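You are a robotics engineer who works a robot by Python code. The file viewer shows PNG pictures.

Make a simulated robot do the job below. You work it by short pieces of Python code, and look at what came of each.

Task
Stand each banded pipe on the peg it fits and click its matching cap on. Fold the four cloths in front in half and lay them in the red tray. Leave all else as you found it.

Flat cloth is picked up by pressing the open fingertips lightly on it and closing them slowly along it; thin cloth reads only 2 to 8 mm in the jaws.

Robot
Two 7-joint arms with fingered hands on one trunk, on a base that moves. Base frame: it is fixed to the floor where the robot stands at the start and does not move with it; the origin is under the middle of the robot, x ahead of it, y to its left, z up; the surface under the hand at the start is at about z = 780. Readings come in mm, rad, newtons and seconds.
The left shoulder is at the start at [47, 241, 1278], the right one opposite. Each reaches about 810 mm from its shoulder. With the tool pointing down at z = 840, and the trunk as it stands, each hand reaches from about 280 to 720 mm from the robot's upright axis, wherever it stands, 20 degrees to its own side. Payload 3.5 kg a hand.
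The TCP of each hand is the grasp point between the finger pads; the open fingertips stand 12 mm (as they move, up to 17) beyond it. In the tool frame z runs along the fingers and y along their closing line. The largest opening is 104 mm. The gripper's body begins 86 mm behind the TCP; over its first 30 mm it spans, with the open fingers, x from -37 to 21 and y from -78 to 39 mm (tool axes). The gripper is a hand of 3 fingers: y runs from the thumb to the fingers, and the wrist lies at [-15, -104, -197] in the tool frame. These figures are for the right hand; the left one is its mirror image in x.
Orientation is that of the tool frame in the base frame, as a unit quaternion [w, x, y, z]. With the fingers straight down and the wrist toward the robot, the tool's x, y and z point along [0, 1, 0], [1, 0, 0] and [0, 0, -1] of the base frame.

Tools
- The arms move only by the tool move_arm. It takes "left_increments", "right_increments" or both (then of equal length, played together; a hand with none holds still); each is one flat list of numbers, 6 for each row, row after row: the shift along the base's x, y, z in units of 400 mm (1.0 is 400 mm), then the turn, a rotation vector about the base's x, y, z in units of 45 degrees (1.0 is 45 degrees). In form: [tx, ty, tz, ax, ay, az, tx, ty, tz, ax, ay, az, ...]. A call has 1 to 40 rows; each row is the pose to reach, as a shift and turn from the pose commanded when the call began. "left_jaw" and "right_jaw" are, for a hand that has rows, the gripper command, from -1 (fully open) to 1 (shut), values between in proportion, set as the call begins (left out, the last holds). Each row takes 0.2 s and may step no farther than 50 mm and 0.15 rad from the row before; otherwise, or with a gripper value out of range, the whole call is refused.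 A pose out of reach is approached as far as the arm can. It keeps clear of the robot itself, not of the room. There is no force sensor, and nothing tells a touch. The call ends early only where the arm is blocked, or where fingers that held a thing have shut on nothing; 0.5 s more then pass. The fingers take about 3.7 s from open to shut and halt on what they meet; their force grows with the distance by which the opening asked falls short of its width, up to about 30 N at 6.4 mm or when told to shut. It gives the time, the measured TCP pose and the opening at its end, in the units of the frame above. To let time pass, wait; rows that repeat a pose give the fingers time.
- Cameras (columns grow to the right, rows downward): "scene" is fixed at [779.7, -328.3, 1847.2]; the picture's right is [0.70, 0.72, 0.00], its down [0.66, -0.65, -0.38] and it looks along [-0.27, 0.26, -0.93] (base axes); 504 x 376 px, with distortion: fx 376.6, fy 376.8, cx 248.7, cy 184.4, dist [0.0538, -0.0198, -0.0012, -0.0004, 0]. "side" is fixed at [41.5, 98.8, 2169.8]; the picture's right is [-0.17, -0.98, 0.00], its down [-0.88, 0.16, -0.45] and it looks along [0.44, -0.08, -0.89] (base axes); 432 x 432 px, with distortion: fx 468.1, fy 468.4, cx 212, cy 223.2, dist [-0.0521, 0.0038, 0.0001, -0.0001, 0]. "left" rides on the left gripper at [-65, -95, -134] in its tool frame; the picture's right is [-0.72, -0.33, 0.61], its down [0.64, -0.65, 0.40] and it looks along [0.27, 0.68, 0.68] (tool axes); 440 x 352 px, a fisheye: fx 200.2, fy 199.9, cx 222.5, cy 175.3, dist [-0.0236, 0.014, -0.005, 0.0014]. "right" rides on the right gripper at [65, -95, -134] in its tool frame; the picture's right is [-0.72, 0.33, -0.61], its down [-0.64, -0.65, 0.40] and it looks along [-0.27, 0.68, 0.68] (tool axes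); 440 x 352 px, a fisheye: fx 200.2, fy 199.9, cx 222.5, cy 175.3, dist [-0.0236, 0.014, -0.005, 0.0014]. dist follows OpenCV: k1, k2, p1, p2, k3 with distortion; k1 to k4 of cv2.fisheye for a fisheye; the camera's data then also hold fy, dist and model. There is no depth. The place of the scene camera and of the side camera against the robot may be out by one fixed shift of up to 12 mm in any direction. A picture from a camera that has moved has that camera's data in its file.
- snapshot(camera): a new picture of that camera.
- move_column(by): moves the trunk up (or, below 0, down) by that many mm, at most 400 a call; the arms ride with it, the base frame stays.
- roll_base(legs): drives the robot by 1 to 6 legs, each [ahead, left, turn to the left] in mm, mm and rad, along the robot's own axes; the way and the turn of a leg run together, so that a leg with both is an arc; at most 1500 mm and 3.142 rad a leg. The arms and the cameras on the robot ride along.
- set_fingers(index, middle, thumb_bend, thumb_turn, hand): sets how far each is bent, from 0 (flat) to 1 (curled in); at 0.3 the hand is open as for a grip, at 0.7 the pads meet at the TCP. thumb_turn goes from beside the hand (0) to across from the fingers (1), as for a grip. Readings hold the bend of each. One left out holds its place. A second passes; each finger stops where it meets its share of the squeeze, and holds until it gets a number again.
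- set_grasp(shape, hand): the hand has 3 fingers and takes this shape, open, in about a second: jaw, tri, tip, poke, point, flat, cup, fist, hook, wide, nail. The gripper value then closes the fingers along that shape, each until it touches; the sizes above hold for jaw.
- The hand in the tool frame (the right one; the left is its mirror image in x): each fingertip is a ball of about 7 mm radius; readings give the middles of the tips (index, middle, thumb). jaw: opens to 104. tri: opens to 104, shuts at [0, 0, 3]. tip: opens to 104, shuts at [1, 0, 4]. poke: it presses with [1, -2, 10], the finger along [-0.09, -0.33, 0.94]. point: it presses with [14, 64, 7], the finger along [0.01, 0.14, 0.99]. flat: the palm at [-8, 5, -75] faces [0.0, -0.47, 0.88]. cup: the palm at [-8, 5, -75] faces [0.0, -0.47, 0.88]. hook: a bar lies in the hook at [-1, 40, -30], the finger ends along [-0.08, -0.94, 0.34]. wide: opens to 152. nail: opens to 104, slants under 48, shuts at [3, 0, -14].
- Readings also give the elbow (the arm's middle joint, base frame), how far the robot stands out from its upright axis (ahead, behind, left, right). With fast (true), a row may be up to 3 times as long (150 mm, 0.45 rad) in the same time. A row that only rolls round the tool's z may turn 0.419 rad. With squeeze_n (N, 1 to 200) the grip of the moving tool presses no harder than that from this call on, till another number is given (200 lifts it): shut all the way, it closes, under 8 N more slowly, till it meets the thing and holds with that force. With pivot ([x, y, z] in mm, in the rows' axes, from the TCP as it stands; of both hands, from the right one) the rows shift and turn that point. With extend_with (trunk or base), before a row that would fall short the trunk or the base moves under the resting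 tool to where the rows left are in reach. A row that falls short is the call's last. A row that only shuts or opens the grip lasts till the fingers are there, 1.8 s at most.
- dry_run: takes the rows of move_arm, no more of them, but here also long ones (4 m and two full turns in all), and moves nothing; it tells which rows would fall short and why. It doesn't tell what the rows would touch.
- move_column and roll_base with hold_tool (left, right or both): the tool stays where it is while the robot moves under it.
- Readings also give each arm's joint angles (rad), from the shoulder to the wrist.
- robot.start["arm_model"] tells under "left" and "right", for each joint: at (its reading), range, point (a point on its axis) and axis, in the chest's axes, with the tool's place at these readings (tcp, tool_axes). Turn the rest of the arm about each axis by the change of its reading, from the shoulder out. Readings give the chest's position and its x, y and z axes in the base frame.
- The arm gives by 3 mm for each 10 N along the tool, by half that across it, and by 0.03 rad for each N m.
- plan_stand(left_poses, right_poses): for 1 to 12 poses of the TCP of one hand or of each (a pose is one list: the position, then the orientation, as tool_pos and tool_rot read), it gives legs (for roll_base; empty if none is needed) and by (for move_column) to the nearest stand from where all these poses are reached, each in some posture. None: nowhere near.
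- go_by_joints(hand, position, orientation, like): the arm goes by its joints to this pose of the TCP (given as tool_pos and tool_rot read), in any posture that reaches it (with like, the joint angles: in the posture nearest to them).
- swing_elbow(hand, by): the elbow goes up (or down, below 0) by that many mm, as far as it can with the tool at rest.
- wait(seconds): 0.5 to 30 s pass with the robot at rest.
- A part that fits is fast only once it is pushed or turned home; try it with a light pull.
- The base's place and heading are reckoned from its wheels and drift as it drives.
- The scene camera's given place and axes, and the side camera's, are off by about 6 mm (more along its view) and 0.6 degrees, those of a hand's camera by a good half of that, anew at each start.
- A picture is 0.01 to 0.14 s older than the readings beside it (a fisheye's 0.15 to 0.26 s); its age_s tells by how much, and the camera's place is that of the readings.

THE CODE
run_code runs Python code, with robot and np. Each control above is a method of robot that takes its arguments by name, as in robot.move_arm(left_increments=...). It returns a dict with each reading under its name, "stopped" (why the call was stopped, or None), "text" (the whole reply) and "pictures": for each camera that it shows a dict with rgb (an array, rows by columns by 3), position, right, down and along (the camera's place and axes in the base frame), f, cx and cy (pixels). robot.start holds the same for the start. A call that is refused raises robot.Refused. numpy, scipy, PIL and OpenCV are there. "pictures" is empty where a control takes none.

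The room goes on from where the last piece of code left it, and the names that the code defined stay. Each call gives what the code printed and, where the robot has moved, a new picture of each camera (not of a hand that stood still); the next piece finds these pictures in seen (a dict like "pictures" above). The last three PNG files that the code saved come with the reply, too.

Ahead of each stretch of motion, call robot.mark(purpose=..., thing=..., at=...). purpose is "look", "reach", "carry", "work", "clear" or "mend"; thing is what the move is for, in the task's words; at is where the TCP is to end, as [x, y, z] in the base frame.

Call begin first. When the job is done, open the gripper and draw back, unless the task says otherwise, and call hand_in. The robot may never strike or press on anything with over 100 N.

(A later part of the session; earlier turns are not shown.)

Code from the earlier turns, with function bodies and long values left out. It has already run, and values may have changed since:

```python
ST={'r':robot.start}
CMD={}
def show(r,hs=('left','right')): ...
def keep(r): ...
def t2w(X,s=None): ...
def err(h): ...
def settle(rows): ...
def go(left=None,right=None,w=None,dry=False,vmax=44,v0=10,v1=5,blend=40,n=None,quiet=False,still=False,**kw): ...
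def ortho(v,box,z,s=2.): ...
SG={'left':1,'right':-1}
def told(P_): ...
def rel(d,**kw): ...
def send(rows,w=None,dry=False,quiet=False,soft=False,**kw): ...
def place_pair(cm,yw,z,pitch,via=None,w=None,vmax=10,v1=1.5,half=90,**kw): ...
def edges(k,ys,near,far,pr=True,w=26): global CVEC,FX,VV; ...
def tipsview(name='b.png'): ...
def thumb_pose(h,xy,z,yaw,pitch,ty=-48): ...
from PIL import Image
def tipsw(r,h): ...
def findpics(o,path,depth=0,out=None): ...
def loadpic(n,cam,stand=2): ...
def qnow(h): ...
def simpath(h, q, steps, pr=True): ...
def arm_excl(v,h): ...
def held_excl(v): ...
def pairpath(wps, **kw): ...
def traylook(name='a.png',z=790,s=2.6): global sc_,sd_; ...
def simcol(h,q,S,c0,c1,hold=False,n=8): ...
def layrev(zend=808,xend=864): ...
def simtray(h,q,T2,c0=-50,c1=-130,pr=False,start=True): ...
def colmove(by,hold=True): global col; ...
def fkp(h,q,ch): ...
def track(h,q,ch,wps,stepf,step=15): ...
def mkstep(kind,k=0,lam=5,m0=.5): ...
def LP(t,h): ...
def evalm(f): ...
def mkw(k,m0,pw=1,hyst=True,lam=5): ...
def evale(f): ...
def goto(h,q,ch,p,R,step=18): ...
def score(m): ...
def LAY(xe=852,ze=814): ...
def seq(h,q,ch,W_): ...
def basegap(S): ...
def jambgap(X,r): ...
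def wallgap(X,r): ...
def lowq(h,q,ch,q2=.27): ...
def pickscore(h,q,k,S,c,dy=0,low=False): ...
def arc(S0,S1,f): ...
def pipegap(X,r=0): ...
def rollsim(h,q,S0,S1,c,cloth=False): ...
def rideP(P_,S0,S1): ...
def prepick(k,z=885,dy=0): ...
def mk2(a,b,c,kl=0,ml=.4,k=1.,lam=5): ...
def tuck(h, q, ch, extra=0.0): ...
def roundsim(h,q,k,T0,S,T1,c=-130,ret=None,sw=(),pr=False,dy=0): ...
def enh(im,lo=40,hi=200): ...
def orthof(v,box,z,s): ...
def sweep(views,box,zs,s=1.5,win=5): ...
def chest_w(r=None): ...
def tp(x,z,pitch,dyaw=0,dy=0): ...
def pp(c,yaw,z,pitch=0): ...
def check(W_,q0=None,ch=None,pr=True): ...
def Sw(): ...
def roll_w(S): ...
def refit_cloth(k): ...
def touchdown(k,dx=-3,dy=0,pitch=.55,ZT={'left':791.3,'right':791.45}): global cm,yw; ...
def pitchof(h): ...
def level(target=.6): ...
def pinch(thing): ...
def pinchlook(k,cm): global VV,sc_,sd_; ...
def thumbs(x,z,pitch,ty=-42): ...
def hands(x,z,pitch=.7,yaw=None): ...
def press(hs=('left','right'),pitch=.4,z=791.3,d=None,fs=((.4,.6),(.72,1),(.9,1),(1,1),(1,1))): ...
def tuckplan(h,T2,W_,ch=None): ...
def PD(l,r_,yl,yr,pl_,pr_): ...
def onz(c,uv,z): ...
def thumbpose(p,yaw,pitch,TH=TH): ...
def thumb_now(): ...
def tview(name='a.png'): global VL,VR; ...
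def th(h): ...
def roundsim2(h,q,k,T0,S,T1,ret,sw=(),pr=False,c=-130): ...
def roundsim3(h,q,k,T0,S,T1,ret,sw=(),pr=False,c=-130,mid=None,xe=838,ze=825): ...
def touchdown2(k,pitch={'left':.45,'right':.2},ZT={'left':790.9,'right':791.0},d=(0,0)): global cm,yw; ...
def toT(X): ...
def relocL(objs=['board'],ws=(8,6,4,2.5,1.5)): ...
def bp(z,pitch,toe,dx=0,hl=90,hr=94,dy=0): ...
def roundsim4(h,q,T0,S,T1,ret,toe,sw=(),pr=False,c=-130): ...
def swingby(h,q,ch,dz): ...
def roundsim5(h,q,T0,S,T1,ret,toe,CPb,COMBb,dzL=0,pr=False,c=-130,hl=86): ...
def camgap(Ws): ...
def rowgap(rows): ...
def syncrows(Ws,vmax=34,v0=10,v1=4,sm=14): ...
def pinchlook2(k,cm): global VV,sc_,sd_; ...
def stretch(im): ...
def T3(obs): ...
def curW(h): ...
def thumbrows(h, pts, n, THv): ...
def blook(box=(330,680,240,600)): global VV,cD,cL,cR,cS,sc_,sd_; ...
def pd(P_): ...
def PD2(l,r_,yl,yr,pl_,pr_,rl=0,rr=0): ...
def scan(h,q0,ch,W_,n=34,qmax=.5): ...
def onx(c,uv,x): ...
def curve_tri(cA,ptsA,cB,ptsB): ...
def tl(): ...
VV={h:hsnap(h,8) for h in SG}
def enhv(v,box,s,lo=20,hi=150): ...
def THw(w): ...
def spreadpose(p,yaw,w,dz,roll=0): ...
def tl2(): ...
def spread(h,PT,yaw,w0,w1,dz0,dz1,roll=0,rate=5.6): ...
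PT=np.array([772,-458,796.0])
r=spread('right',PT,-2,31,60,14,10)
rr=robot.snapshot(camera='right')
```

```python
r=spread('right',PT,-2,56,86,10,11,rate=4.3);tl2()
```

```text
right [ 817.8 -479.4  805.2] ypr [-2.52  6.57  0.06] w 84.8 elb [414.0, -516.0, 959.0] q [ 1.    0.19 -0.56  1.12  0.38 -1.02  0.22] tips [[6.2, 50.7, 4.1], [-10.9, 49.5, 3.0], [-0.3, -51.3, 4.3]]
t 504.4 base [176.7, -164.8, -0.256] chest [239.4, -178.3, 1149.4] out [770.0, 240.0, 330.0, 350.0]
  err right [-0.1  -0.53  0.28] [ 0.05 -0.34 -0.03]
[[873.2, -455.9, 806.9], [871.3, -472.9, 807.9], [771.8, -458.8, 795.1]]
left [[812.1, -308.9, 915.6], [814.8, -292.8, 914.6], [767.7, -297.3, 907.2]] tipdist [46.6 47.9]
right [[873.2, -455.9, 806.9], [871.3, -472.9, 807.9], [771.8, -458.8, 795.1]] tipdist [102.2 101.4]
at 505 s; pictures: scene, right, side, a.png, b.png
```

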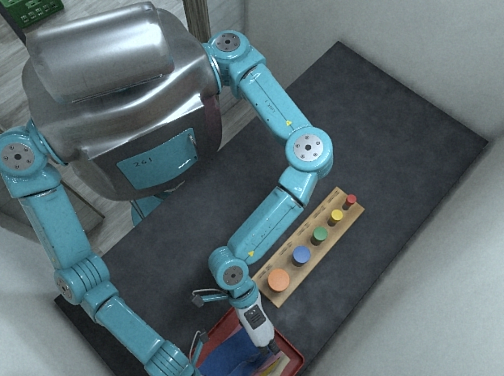

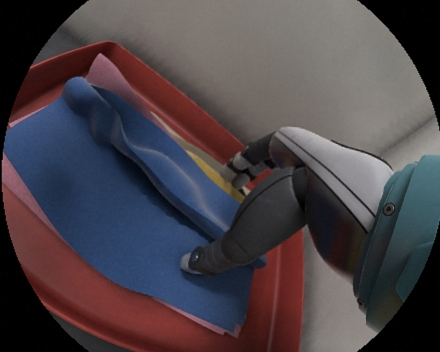

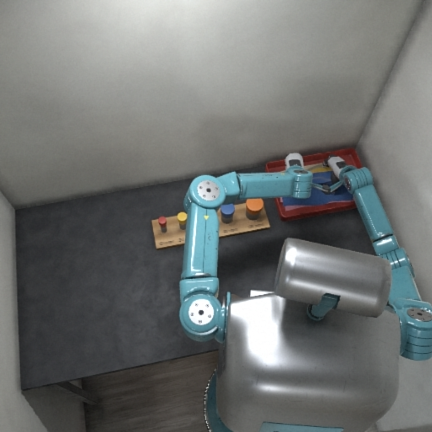

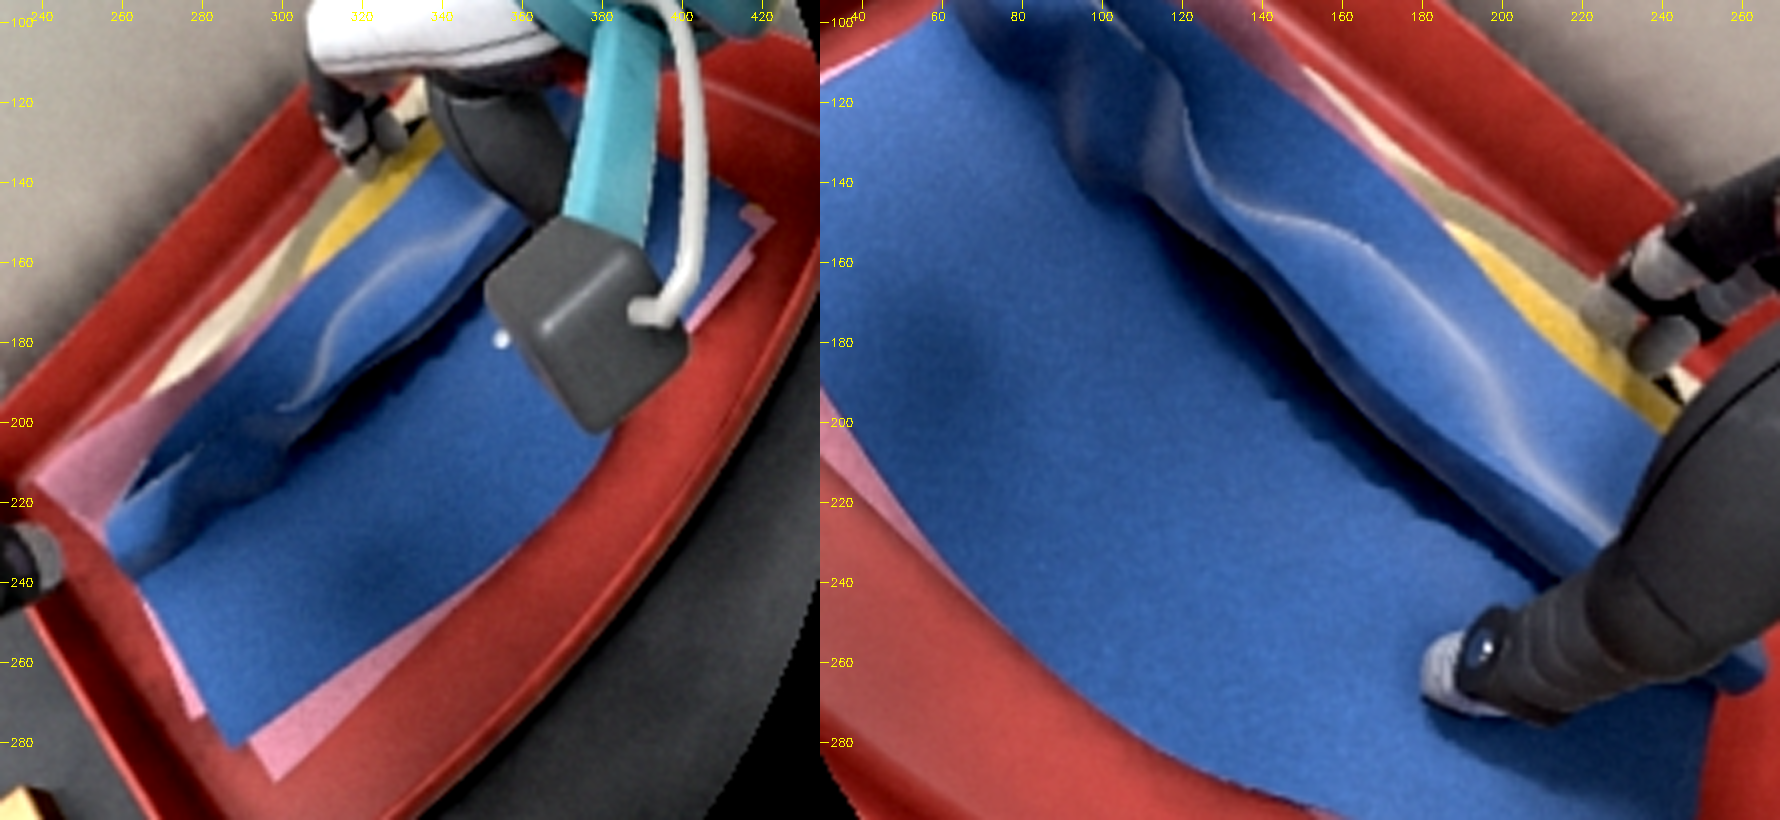

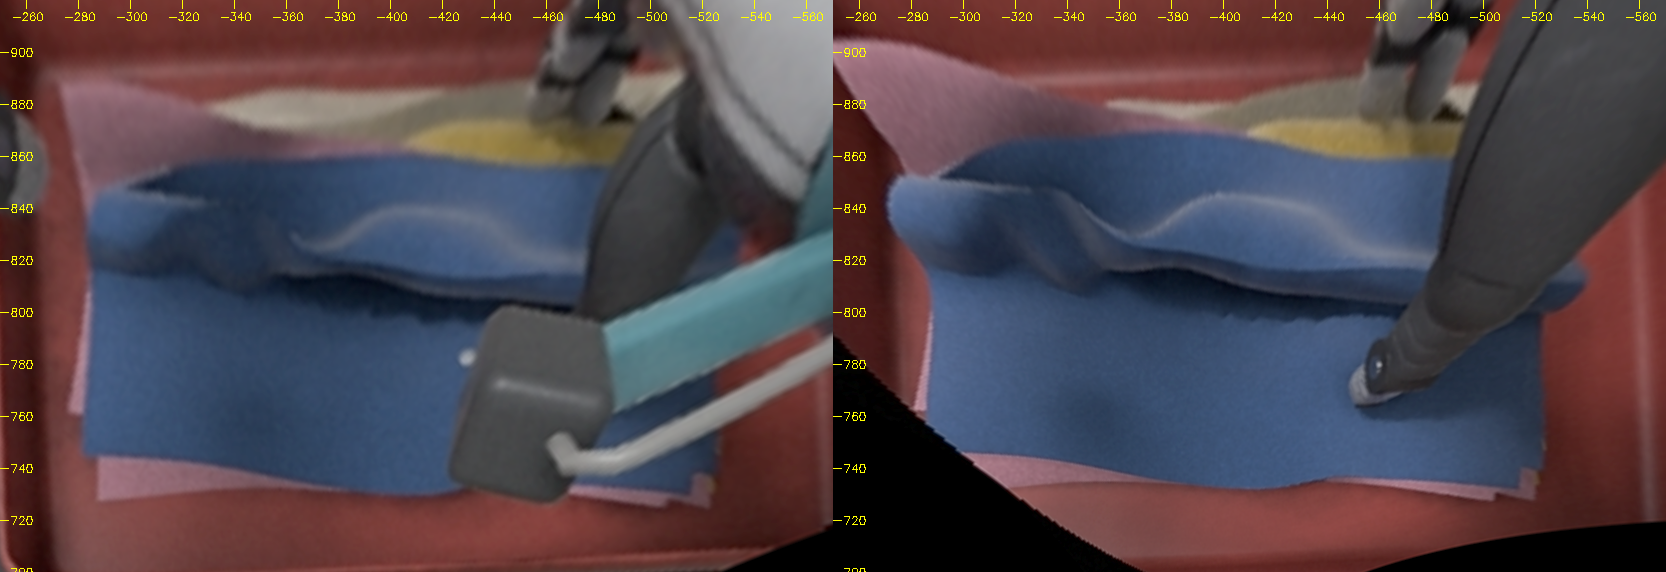

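```python
PTL=np.array([764,-332,796.2]);PTR=np.array([760,-494,796.2])
def SP(w,dz,up=0,dx=0): return {'left':spreadpose(PTL+[dx,0,up],-8,w,dz,-3),'right':spreadpose(PTR+[dx,0,up],-1,w,dz)}
Rc=curW('right');Lc=curW('left')
A0={'left':(Lc[0]+[0,-3,-8],Lc[1]),'right':(Rc[0]+[-2,0,26],Rc[1])}
A1={'left':spreadpose(PTL+[0,10,70],-8,18,10,-3),'right':spreadpose(PTR+[10,8,48],-1,18,9)}
A2=SP(18,14,30);A3=SP(18,14)
Ws=[A0,A1,A2,A3,SP(50,14),SP(96,14)]
print(camgap(Ws));check(Ws)
for P_ in Ws: print(pd(P_))
```

```text
[[126, 121, 117, 113, 109, 104, 100, 97], [97, 90, 84, 78, 73, 69, 65, 63], [63, 61, 60, 59, 58, 57, 56, 56], [56, 56, 56, 56, 56, 56, 56, 56], [56, 55, 55, 54, 53, 53, 52, 51], [51, 51, 50, 49, 49, 48, 48, 47]]
  chk left 21 {'wall': 257.65, 'body': 140.73, 'joint': 0.33, 'q2': -0.07, 'q4': 0.93, 'ez': 234.79} q [ 1.55 -0.07 -1.86  0.93  0.75 -0.99  1.53]
  chk right 6 {'wall': 10.57, 'body': 171.83, 'joint': 0.8, 'q2': 0.4, 'q4': 1.59, 'ez': 72.19} q [ 0.99  0.27 -0.55  1.13  0.47 -0.99  0.15]
[([790.0, -303.0, 907.0], np.float64(-8.0), np.float64(10.0), np.float64(-2.0)), ([820.0, -460.0, 831.0], np.float64(-2.0), np.float64(6.2), np.float64(-0.0))]
[([779.0, -324.0, 875.0], np.float64(-8.0), np.float64(17.5), np.float64(-3.0)), ([785.0, -486.0, 852.0], np.float64(-1.0), np.float64(15.7), np.float64(-0.0))]
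[([778.0, -334.0, 836.0], np.float64(-8.0), np.float64(24.9), np.float64(-3.0)), ([774.0, -494.0, 836.0], np.float64(-1.0), np.float64(24.9), np.float64(-0.0))]
[([778.0, -334.0, 806.0], np.float64(-8.0), np.float64(24.9), np.float64(-3.0)), ([774.0, -494.0, 806.0], np.float64(-1.0), np.float64(24.9), np.float64(-0.0))]
[([795.0, -336.0, 807.0], np.float64(-8.0), np.float64(12.4), np.float64(-3.0)), ([791.0, -495.0, 807.0], np.float64(-1.0), np.float64(12.4), np.float64(-0.0))]
[([819.0, -339.0, 807.0], np.float64(-8.0), np.float64(7.2), np.float64(-3.0)), ([815.0, -495.0, 807.0], np.float64(-1.0), np.float64(7.2), np.float64(0.0))]
at 505 s; pictures: none, as the robot has not moved
```

```python
def mk(yl,yr,al,ar,rl):
    global PTL,PTR,SP,Ws
    PTL=np.array([764,yl,796.2]);PTR=np.array([760,yr,796.2])
    def SP(w,dz,up=0,dx=0): return {'left':spreadpose(PTL+[dx,0,up],al,w,dz,rl),'right':spreadpose(PTR+[dx,0,up],ar,w,dz)}
    A1={'left':spreadpose(PTL+[0,10,70],al,18,10,rl),'right':spreadpose(PTR+[10,8,48],ar,18,9)}
    Ws=[A0,A1,SP(18,13,30),SP(18,13),SP(50,14),SP(96,14)]
    print(yl,yr,al,ar,rl,min(min(g) for g in camgap(Ws)));check(Ws)
mk(-322,-482,-13,-6,-3);mk(-320,-476,-13,-4,-4);mk(-322,-482,-15,-9,-4)
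```

```text
-322 -482 -13 -6 -3 48
  chk left 33 {'wall': 273.4, 'body': 148.68, 'joint': 0.38, 'q2': -0.02, 'q4': 1.0, 'ez': 244.07} q [ 1.59 -0.02 -1.92  1.    0.78 -0.91  1.51]
  chk right 17 {'wall': 21.83, 'body': 160.78, 'joint': 0.77, 'q2': 0.37, 'q4': 1.63, 'ez': 62.93} q [ 0.97  0.24 -0.55  1.16  0.36 -1.03  0.28]
-320 -476 -13 -4 -4 48
  chk left 38 {'wall': 278.74, 'body': 151.57, 'joint': 0.4, 'q2': 0.0, 'q4': 1.03, 'ez': 244.61} q [ 1.59  0.   -1.92  1.03  0.78 -0.9   1.53]
  chk right 17 {'wall': 21.62, 'body': 160.98, 'joint': 0.77, 'q2': 0.37, 'q4': 1.63, 'ez': 63.11} q [ 0.97  0.24 -0.56  1.17  0.38 -1.03  0.26]
-322 -482 -15 -9 -4 52
  chk left 37 {'wall': 278.91, 'body': 151.25, 'joint': 0.4, 'q2': -0.0, 'q4': 1.02, 'ez': 244.93} q [ 1.6  -0.   -1.93  1.02  0.79 -0.87  1.5 ]
  chk right 21 {'wall': 26.32, 'body': 156.92, 'joint': 0.75, 'q2': 0.35, 'q4': 1.63, 'ez': 61.3} q [ 0.97  0.23 -0.55  1.17  0.3  -1.05  0.35]
at 505 s; pictures: none, as the robot has not moved
```

```python
PTL=np.array([764,-324,796.2]);PTR=np.array([760,-483,796.2])
def SP(w,dz,up=0,dx=0):
    f=np.clip((w-18)/60,0,1)**.6
    return {'left':spreadpose(PTL+[dx,0,up],-15+5*f,w,dz,-4),'right':spreadpose(PTR+[dx,0,up],-8+7*f,w,dz)}
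A1={'left':spreadpose(PTL+[0,10,70],-14,18,10,-4),'right':spreadpose(PTR+[12,8,48],-7,18,9)}
Ws=[A0,A1,SP(18,13,30),SP(18,13),SP(50,14),SP(96,14)]
print(camgap(Ws));w_,_=check(Ws)
assert w_>15
robot.mark(purpose='mend',thing='blue cloth',at=[float(x) for x in told(Ws[3]['right'])[0]])
r=send(syncrows([A0],vmax=12,v0=6,v1=8),soft=True,quiet=True)
rows=syncrows([A1,SP(18,13,30),SP(18,13,22)],vmax=11,v0=8,v1=4);print(len(rows['left']),min(rowgap(rows)))
r=send(settle(rows),{h:18 for h in SG},soft=True,squeeze_n=20)
def tl2():
    blook()
    Image.fromarray(np.hstack([enhv(VV['left'],(190,60,435,300),3.5)[:820],enhv(VV['right'],(20,60,270,300),3.5)[:820]])).save('a.png')
    Image.fromarray(np.hstack([ortho(v,(700,920,-570,-250),800,2.6) for v in (VV['left'],VV['right'])])).save('b.png')
tl2()
```

```text
[[126, 121, 117, 113, 109, 104, 100, 97], [97, 91, 86, 82, 78, 74, 71, 69], [69, 67, 66, 64, 63, 62, 60, 60], [60, 60, 60, 60, 60, 60, 60, 60], [60, 59, 58, 57, 56, 56, 55, 54], [54, 54, 53, 52, 51, 51, 50, 49]]
  chk left 32 {'wall': 271.38, 'body': 148.06, 'joint': 0.38, 'q2': -0.02, 'q4': 1.0, 'ez': 241.45} q [ 1.58 -0.02 -1.9   1.    0.76 -0.94  1.56]
  chk right 17 {'wall': 21.54, 'body': 169.16, 'joint': 0.74, 'q2': 0.34, 'q4': 1.38, 'ez': 88.34} q [ 0.99  0.27 -0.59  1.15  0.46 -1.    0.19]
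11 60
left [ 774.7 -346.5  827.8] ypr [-15.64  23.12  -3.97] w 18.7 elb [607.9, -19.0, 1086.0] q [ 1.59  0.11 -1.97  1.45  0.28 -1.16  1.92] tips [[-6.3, 15.7, 4.4], [10.7, 16.5, 4.2], [0.5, -17.5, 2.4]]
right [ 769.8 -504.4  827.5] ypr [-8.44 23.15 -0.01] w 18.4 elb [328.0, -543.0, 903.0] q [ 0.67  0.35 -0.48  1.61  0.12 -0.92  0.46] tips [[6.3, 16.5, 4.1], [-11.0, 15.3, 3.8], [-0.1, -16.7, 2.5]]
t 508.5 base [176.7, -164.8, -0.256] chest [239.4, -178.3, 1149.5] out [700.0, 240.0, 320.0, 400.0]
  err left [ 0.07 -0.28 -0.16] [-0.01 -0.15 -0.13]
  err right [ 0.22 -0.7  -0.47] [-0.03 -0.16  0.04]
left [[791.7, -338.3, 830.3], [797.2, -322.2, 829.7], [763.4, -323.5, 818.7]] tipdist [33.9 35.5]
right [[791.9, -481.8, 830.2], [788.3, -498.7, 830.0], [760.2, -483.8, 818.6]] tipdist [33.8 33.8]
at 509 s; pictures: scene, right, left, side, a.png, b.png
```

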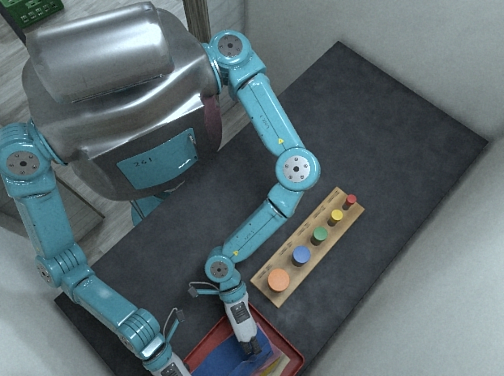

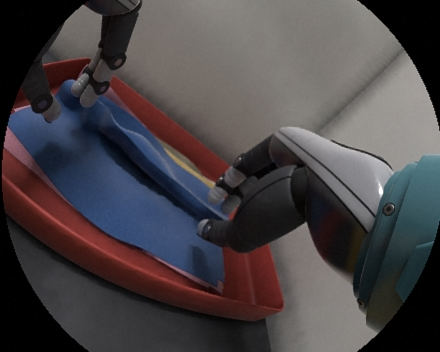

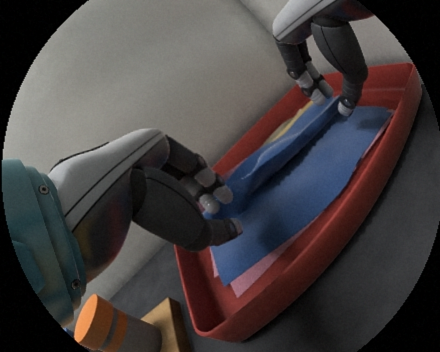

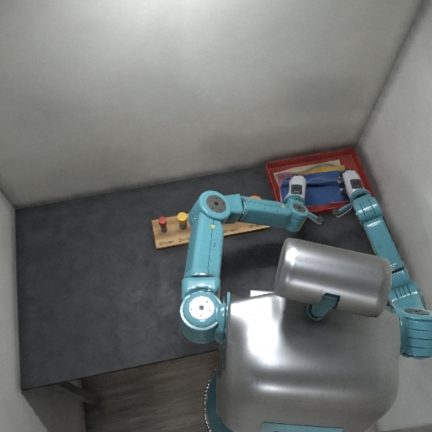

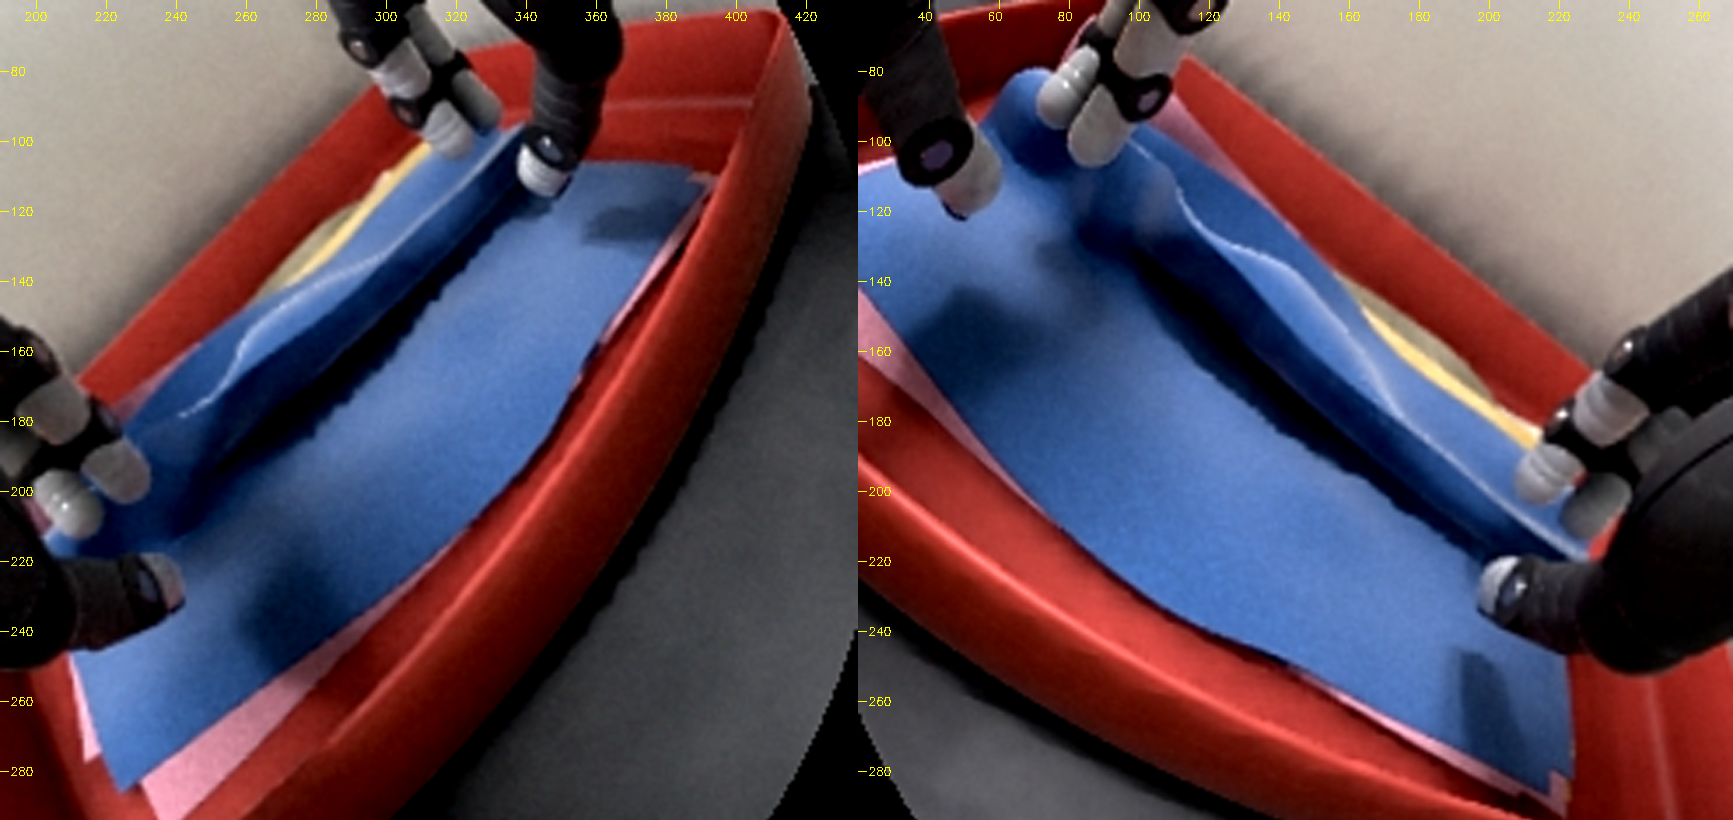

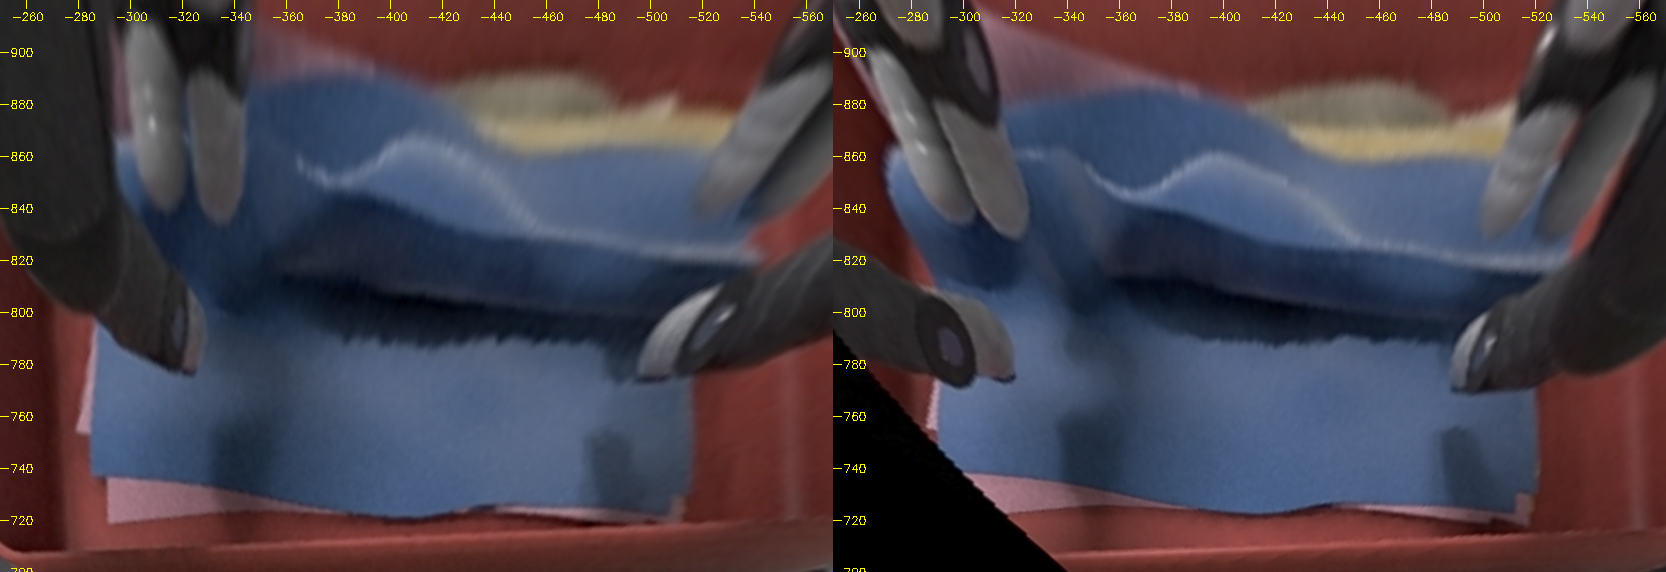

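```python
PTL=np.array([762,-324,796.0]);PTR=np.array([756,-483,796.0])
E0={h:err(h) for h in SG}
r=send(settle(syncrows([SP(18,13)],vmax=8,v0=6,v1=2)),soft=True)
for h in SG: print(h,'give',(err(h)-E0[h]).round(1),t2w(tipsw(r,h)[3]).round(1).tolist())
```

```text
left [ 772.5 -346.6  806.5] ypr [-15.54  23.1   -3.98] w 16.9 elb [604.0, -25.0, 1074.9] q [ 1.55  0.09 -2.    1.4   0.25 -1.13  1.96] tips [[-6.3, 15.7, 4.4], [10.7, 16.5, 4.2], [0.3, -16.7, 3.5]]
right [ 765.5 -503.8  806.3] ypr [-8.44 23.15 -0.01] w 18.4 elb [320.0, -538.0, 898.0] q [ 0.63  0.34 -0.48  1.58  0.09 -0.86  0.47] tips [[6.3, 16.5, 4.1], [-11.0, 15.3, 3.8], [0.6, -16.3, 2.6]]
t 510.0 base [176.7, -164.8, -0.256] chest [238.7, -178.1, 1150.5] out [700.0, 240.0, 310.0, 400.0]
  err left [-0.13 -0.4   0.74] [-0.02 -0.13 -0.05]
  err right [-0.08 -0.14  0.53] [-0.03 -0.16  0.04]
left give [-0.2 -0.1  0.9] [[789.5, -338.4, 809.0], [795.0, -322.3, 808.4], [762.3, -324.2, 796.7]]
right give [-0.3  0.6  1. ] [[787.6, -481.2, 809.0], [784.0, -498.2, 808.8], [756.4, -482.6, 797.5]]
at 510 s; pictures: scene, right, left, side
```

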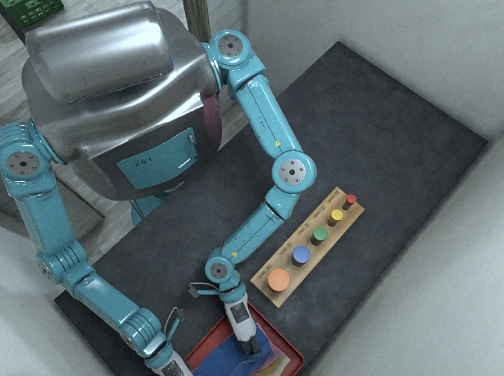

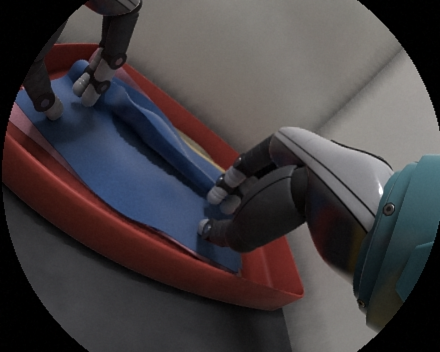

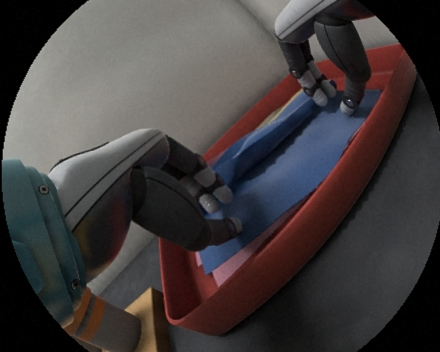

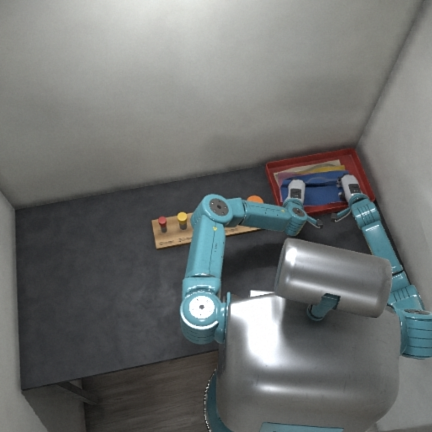

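```python
def spread2(w0,w1,dz0,dz1,rate=4.8):
    n=max(2,int(round((w1-w0)/rate)));rows={h:[] for h in SG}
    for i in range(1,n+1):
        f=i/n;P_=SP(w0+(w1-w0)*f,dz0+(dz1-dz0)*f)
        for h in SG:
            p,R=told(P_[h]);rows[h].append(np.r_[p-CMD[h][0],(R*CMD[h][1].inv()).as_rotvec()])
    rows={h:np.array(v) for h,v in rows.items()};print(min(rowgap(rows)))
    robot.mark(purpose='mend',thing='blue cloth',at=[float(x) for x in p])
    r=send(rows,{h:w1 for h in SG},soft=True);return r
r=spread2(18,60,13,15);tl2()
```

```text
53
left [ 794.7 -350.3  807.6] ypr [-11.57  11.36  -4.25] w 62.1 elb [602.0, -42.0, 1087.0] q [ 1.58  0.03 -1.93  1.19  0.6  -1.01  1.72] tips [[-5.5, 36.8, 4.8], [11.0, 37.3, 3.2], [-0.3, -39.4, 3.9]]
right [ 787.9 -503.8  806.5] ypr [-2.85 11.37 -0.04] w 26.5 elb [372.0, -546.0, 936.0] q [ 0.86  0.32 -0.55  1.35  0.38 -0.99  0.27] tips [[5.5, 17.2, 3.0], [-10.7, 17.7, 3.7], [0.2, -22.2, 2.5]]
t 512.3 base [176.7, -164.8, -0.256] chest [239.1, -178.2, 1149.9] out [730.0, 240.0, 300.0, 400.0]
  err left [ 0.06 -0.67  0.71] [-0.21  0.17 -0.17]
  err right [-0.03 -0.44 -0.4 ] [-0.04  0.13 -0.02]
left [[833.1, -344.2, 810.6], [836.7, -328.0, 811.0], [760.7, -324.7, 796.0]] tipdist [76.4 77.5]
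right [[810.2, -480.2, 806.9], [810.1, -496.4, 806.4], [771.3, -483.9, 799.7]] tipdist [39.8 41.4]
at 512 s; pictures: scene, right, left, side, a.png, b.png
```

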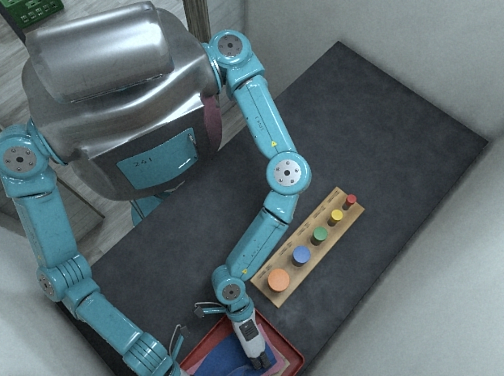

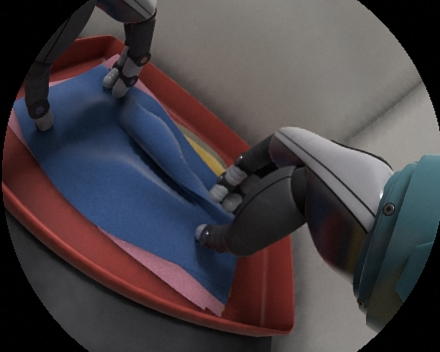

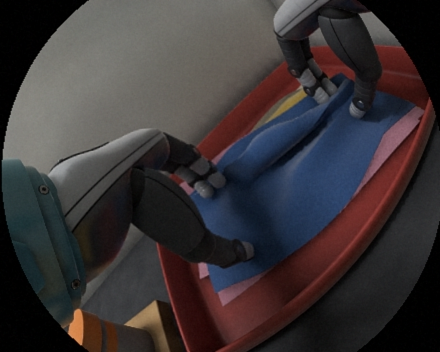

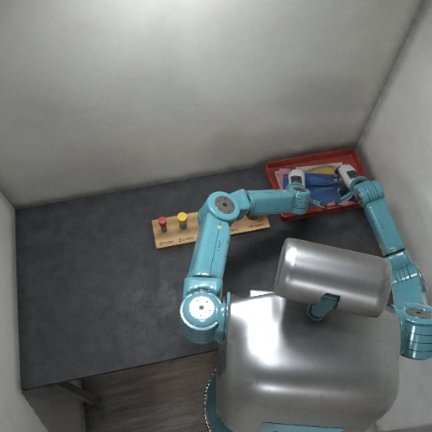

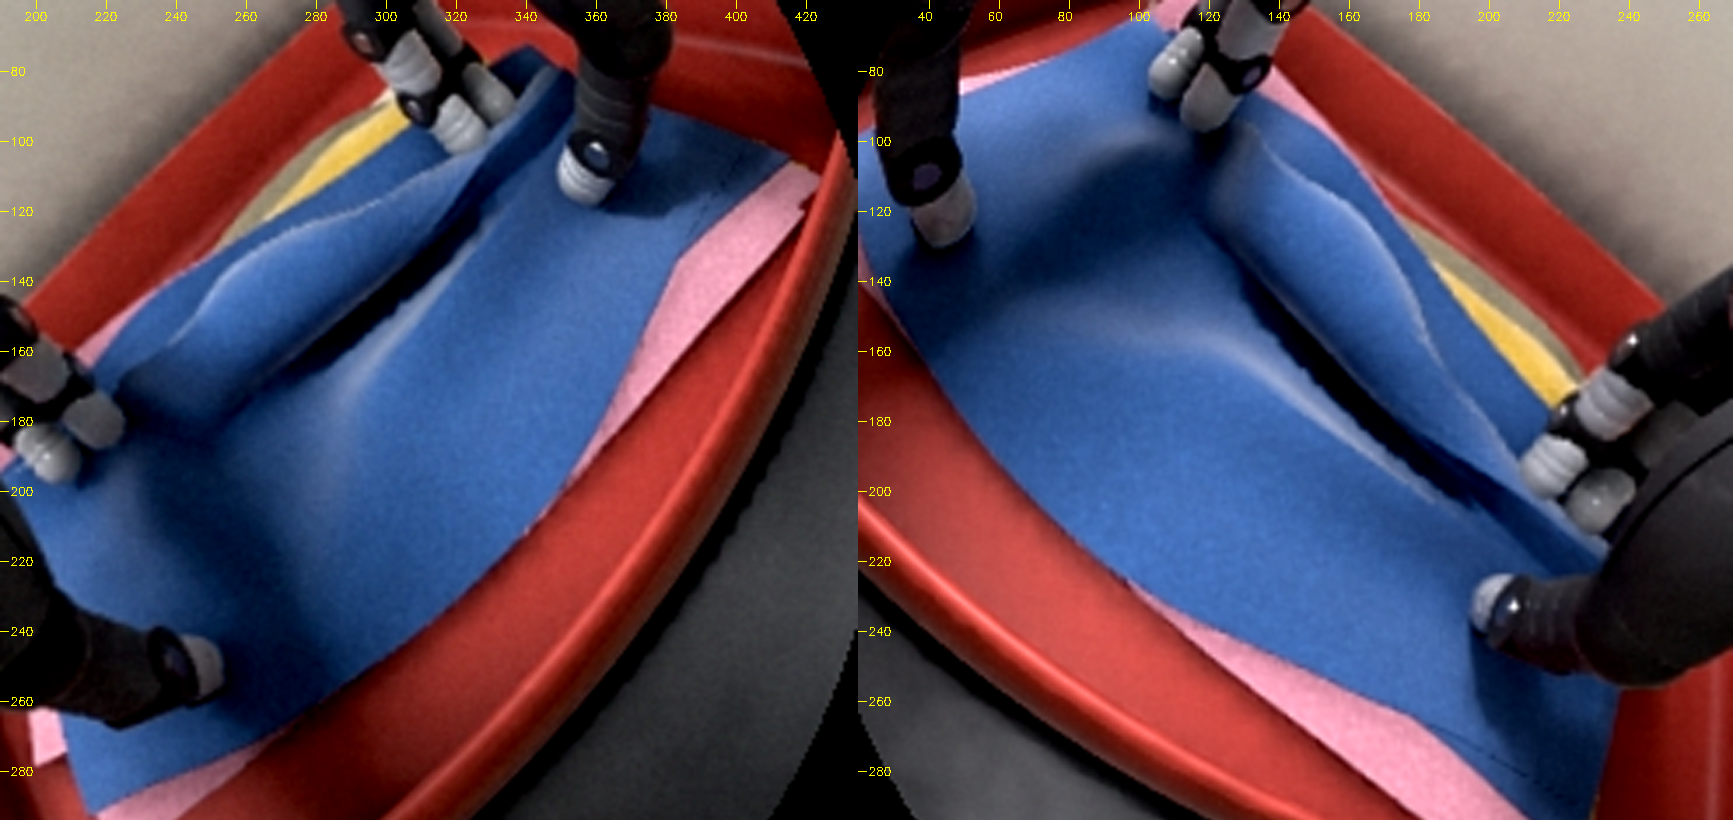

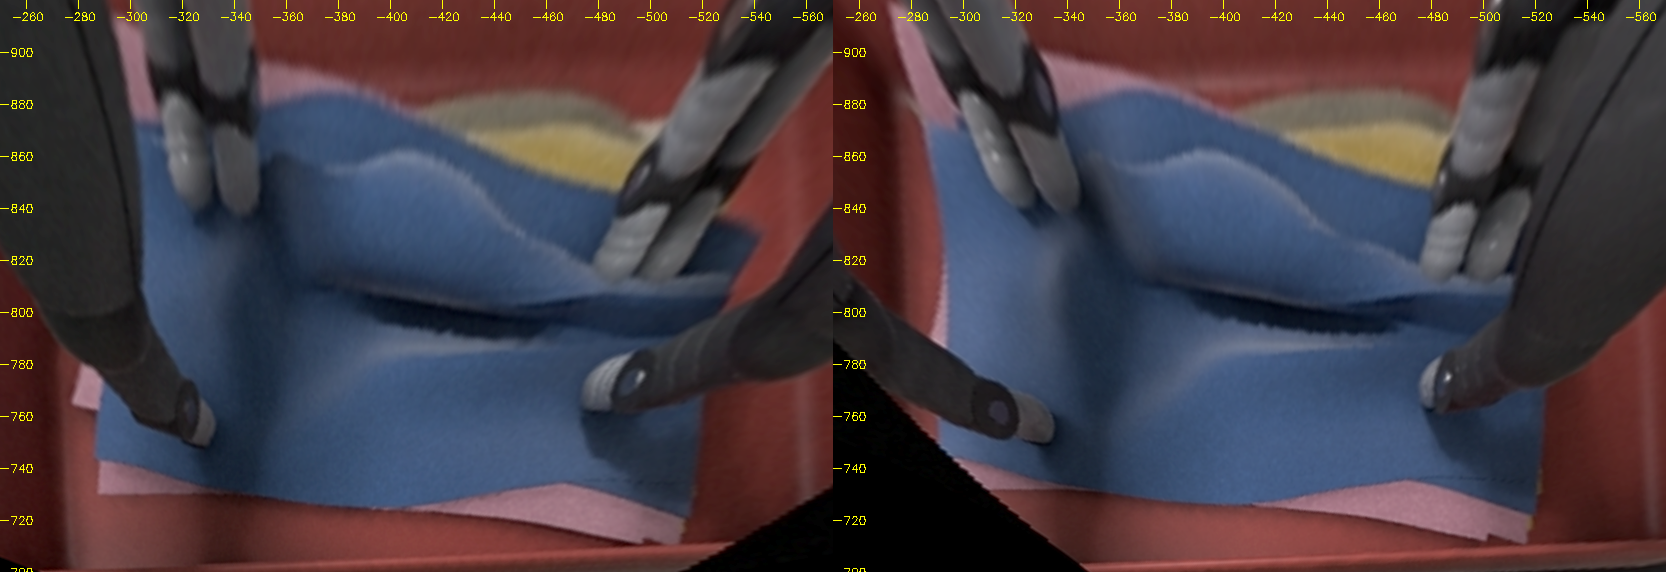

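```python
r=ST['r'];print(r['text'][:2500])
```

```text
time_s: 512.3
left_tool_pos: [794.7, -350.3, 807.6]
left_tool_rot: [0.1, 0.773, 0.626, 0.034]
left_grip_width: 62.1
left_shape: jaw
left_bend: [0.47, 0.47, 0.45, 0.99]
left_fingertips: [[-5.5, 36.8, 4.8], [11.0, 37.3, 3.2], [-0.3, -39.4, 3.9]]
left_joint angles: [1.583, 0.033, -1.929, 1.189, 0.6, -1.012, 1.724]
left_elbow: [602.0, -42.0, 1087.0]
right_tool_pos: [787.9, -503.8, 806.5]
right_tool_rot: [0.072, 0.721, 0.686, 0.068]
right_grip_width: 26.5
right_shape: jaw
right_bend: [0.63, 0.62, 0.59, 1.0]
right_fingertips: [[5.5, 17.2, 3.0], [-10.7, 17.7, 3.7], [0.2, -22.2, 2.5]]
right_joint angles: [0.857, 0.325, -0.545, 1.354, 0.38, -0.991, 0.271]
right_elbow: [372.0, -546.0, 936.0]
left joints allow a turn about the tool's z of: [0.873, -0.873]
right joints allow a turn about the tool's z of: [1.745, -1.222]
trunk travel left (down, up): [-244.0, 511.0]
robot x, y, heading: [176.7, -164.8, -0.256]
stands out: [730.0, 240.0, 300.0, 400.0]
chest position: [239.1, -178.2, 1149.9]
chest axes: [[0.9522, -0.2493, -0.1766], [0.2533, 0.9674, 0.0], [0.1708, -0.0448, 0.9843]]
at 512 s; pictures: none, as the robot has not moved
```

```python
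robot.mark(purpose='mend',thing='blue cloth',at=[float(x) for x in CMD['right'][0]+[0,0,-3.2]])
r=send({'right':np.array([[0,0,-1.8,0,0,0],[0,0,-3.2,0,0,0],[0,0,-3.2,0,0,0.]])},soft=True)
print(t2w(tipsw(r,'right')[3]).round(1).tolist())
r=keep(robot.set_fingers(index=.3,middle=.3,hand='right'));show(r,('right',));print(r['right_bend'],r['stopped'])
tl2()
```

```text
right [ 787.8 -503.8  804.6] ypr [-2.85 11.53 -0.04] w 25.4 elb [371.0, -546.0, 935.0] q [ 0.85  0.32 -0.55  1.35  0.38 -0.98  0.27] tips [[6.4, 16.4, 4.0], [-11.7, 16.6, 4.1], [0.2, -22.2, 2.5]]
t 513.2 base [176.7, -164.8, -0.256] chest [239.0, -178.1, 1150.0] out [730.0, 240.0, 300.0, 400.0]
  err right [-0.13 -0.44  0.9 ] [-0.04 -0.03 -0.02]
[[809.5, -479.2, 804.0], [809.0, -497.3, 803.9], [771.2, -483.9, 797.7]]
right [ 787.6 -503.8  804.2] ypr [-2.86 11.36  0.12] w 57.1 elb [371.0, -546.0, 935.0] q [ 0.85  0.32 -0.55  1.35  0.38 -0.99  0.27] tips [[6.6, 48.7, 5.4], [-11.3, 54.4, 5.4], [-0.5, -21.8, 2.3]]
t 514.5 base [176.7, -164.8, -0.256] chest [239.0, -178.1, 1150.0] out [750.0, 240.0, 300.0, 400.0]
[0.37, 0.33, 0.58, 1.0] None
left [[833.1, -344.2, 810.5], [836.7, -328.0, 811.0], [761.5, -324.8, 797.1]] tipdist [75.4 76.6]
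right [[841.2, -480.4, 808.5], [846.1, -498.5, 809.6], [771.3, -484.6, 797.6]] tipdist [70.9 77. ]
at 515 s; pictures: scene, right, side, a.png, b.png
```

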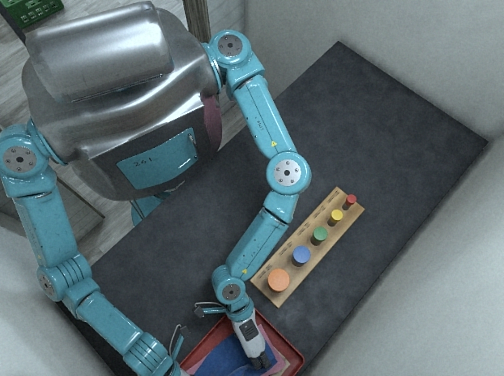

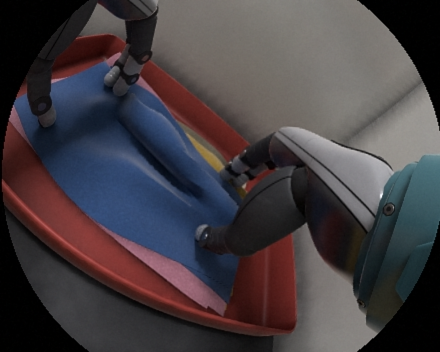

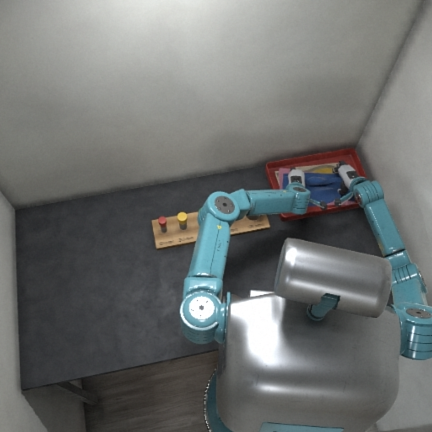

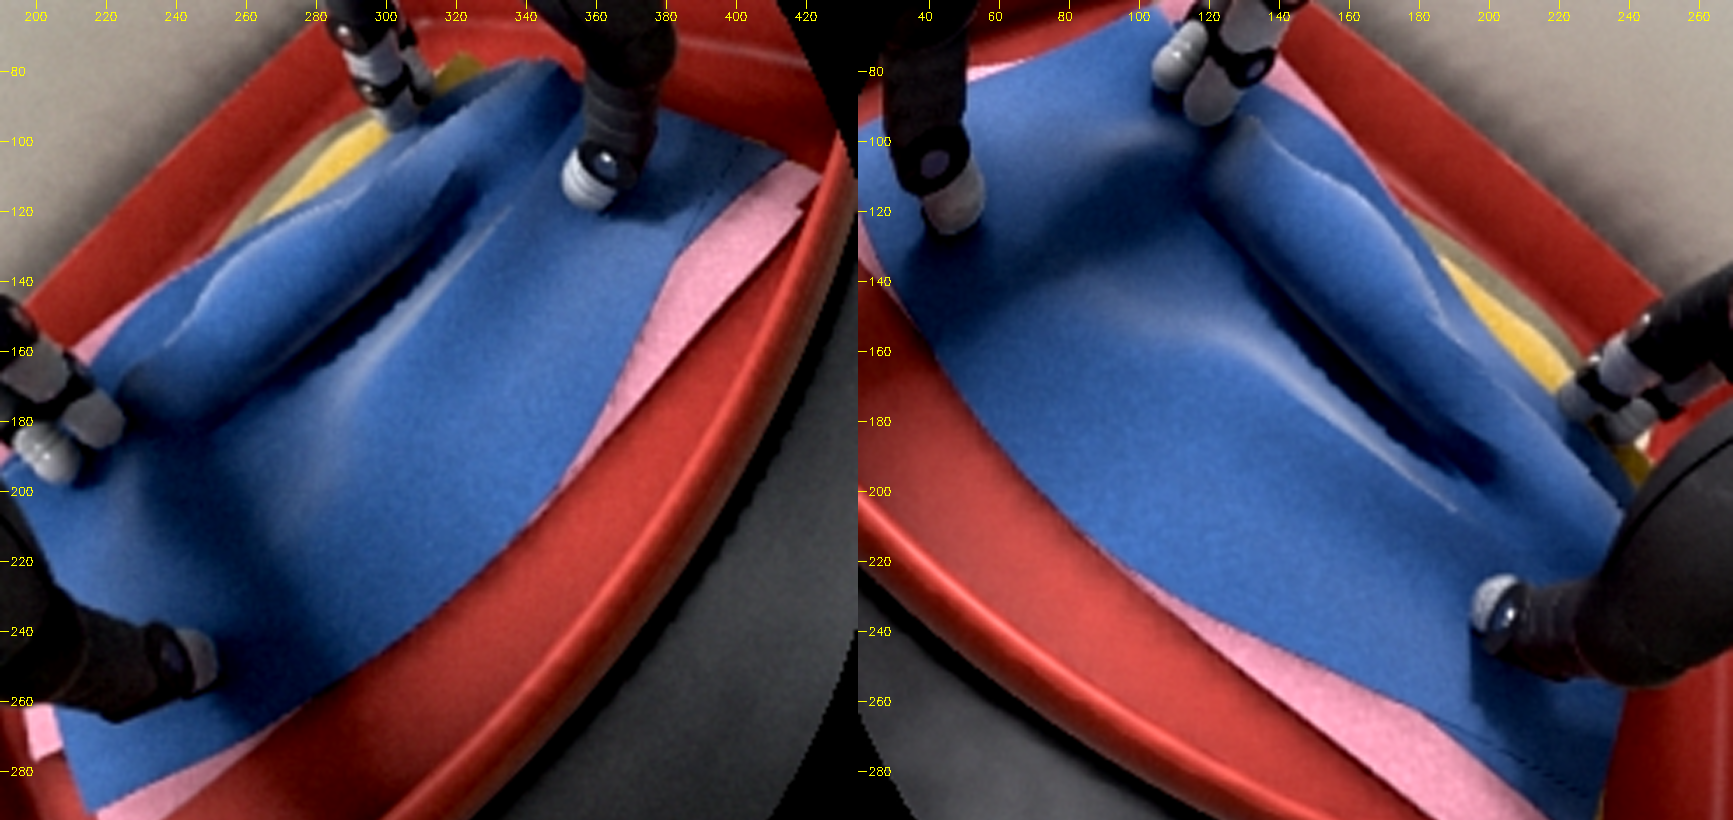

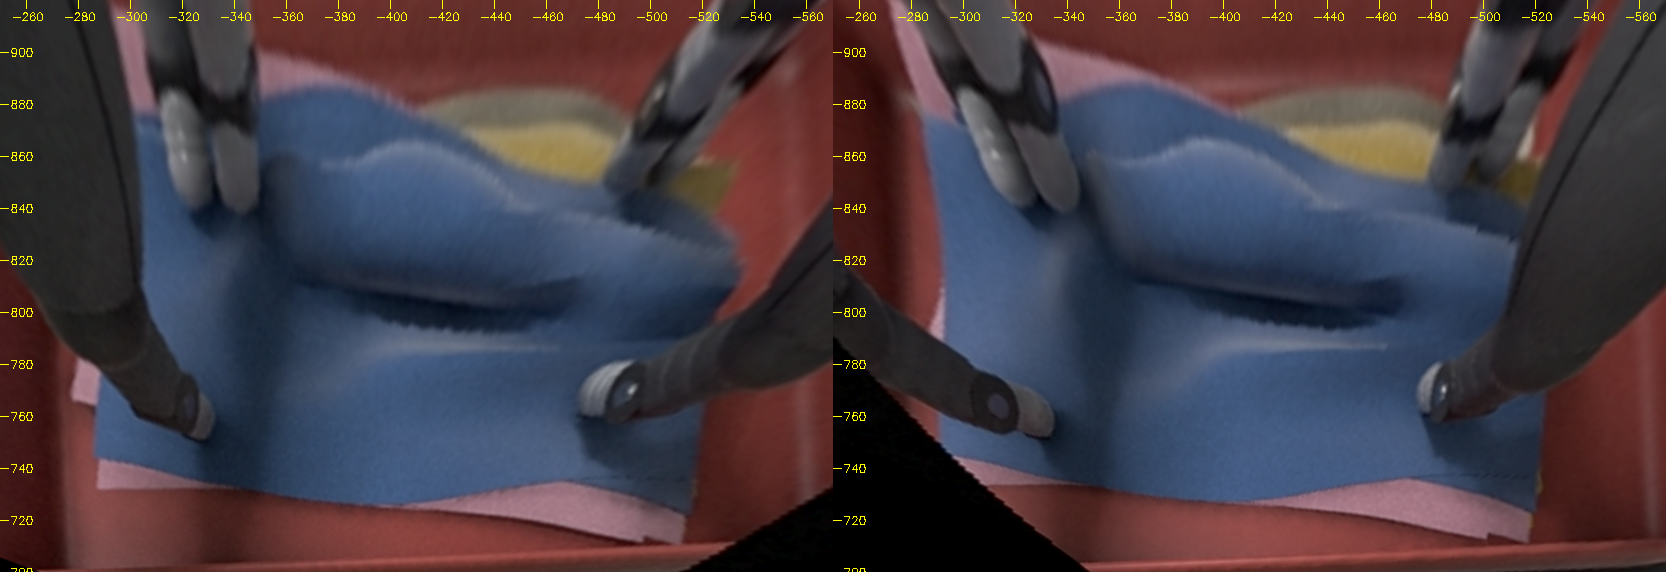

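```python
robot.mark(purpose='mend',thing='blue cloth',at=[float(x) for x in CMD['left'][0]])
r=keep(robot.set_fingers(index=.28,middle=.28,hand='left'));show(r,('left',));print(r['left_bend'],r['stopped'])
tl2()
```

```text
left [ 794.7 -350.1  807.2] ypr [-11.65  11.46  -4.31] w 80.5 elb [602.0, -42.0, 1086.0] q [ 1.58  0.03 -1.93  1.19  0.6  -1.01  1.73] tips [[-6.1, 57.2, 3.3], [11.3, 63.3, 4.1], [-1.3, -38.0, 2.2]]
t 516.0 base [176.7, -164.8, -0.256] chest [239.1, -178.1, 1150.0] out [750.0, 240.0, 300.0, 400.0]
[0.31, 0.28, 0.5, 0.99] None
left [[852.3, -348.4, 815.8], [861.9, -332.6, 814.9], [761.6, -325.5, 797.6]] tipdist [ 95.3 102.1]
right [[846.4, -480.9, 811.4], [849.7, -498.4, 812.0], [771.3, -484.6, 797.7]] tipdist [76.4 80.9]
at 516 s; pictures: scene, left, side, a.png, b.png
```

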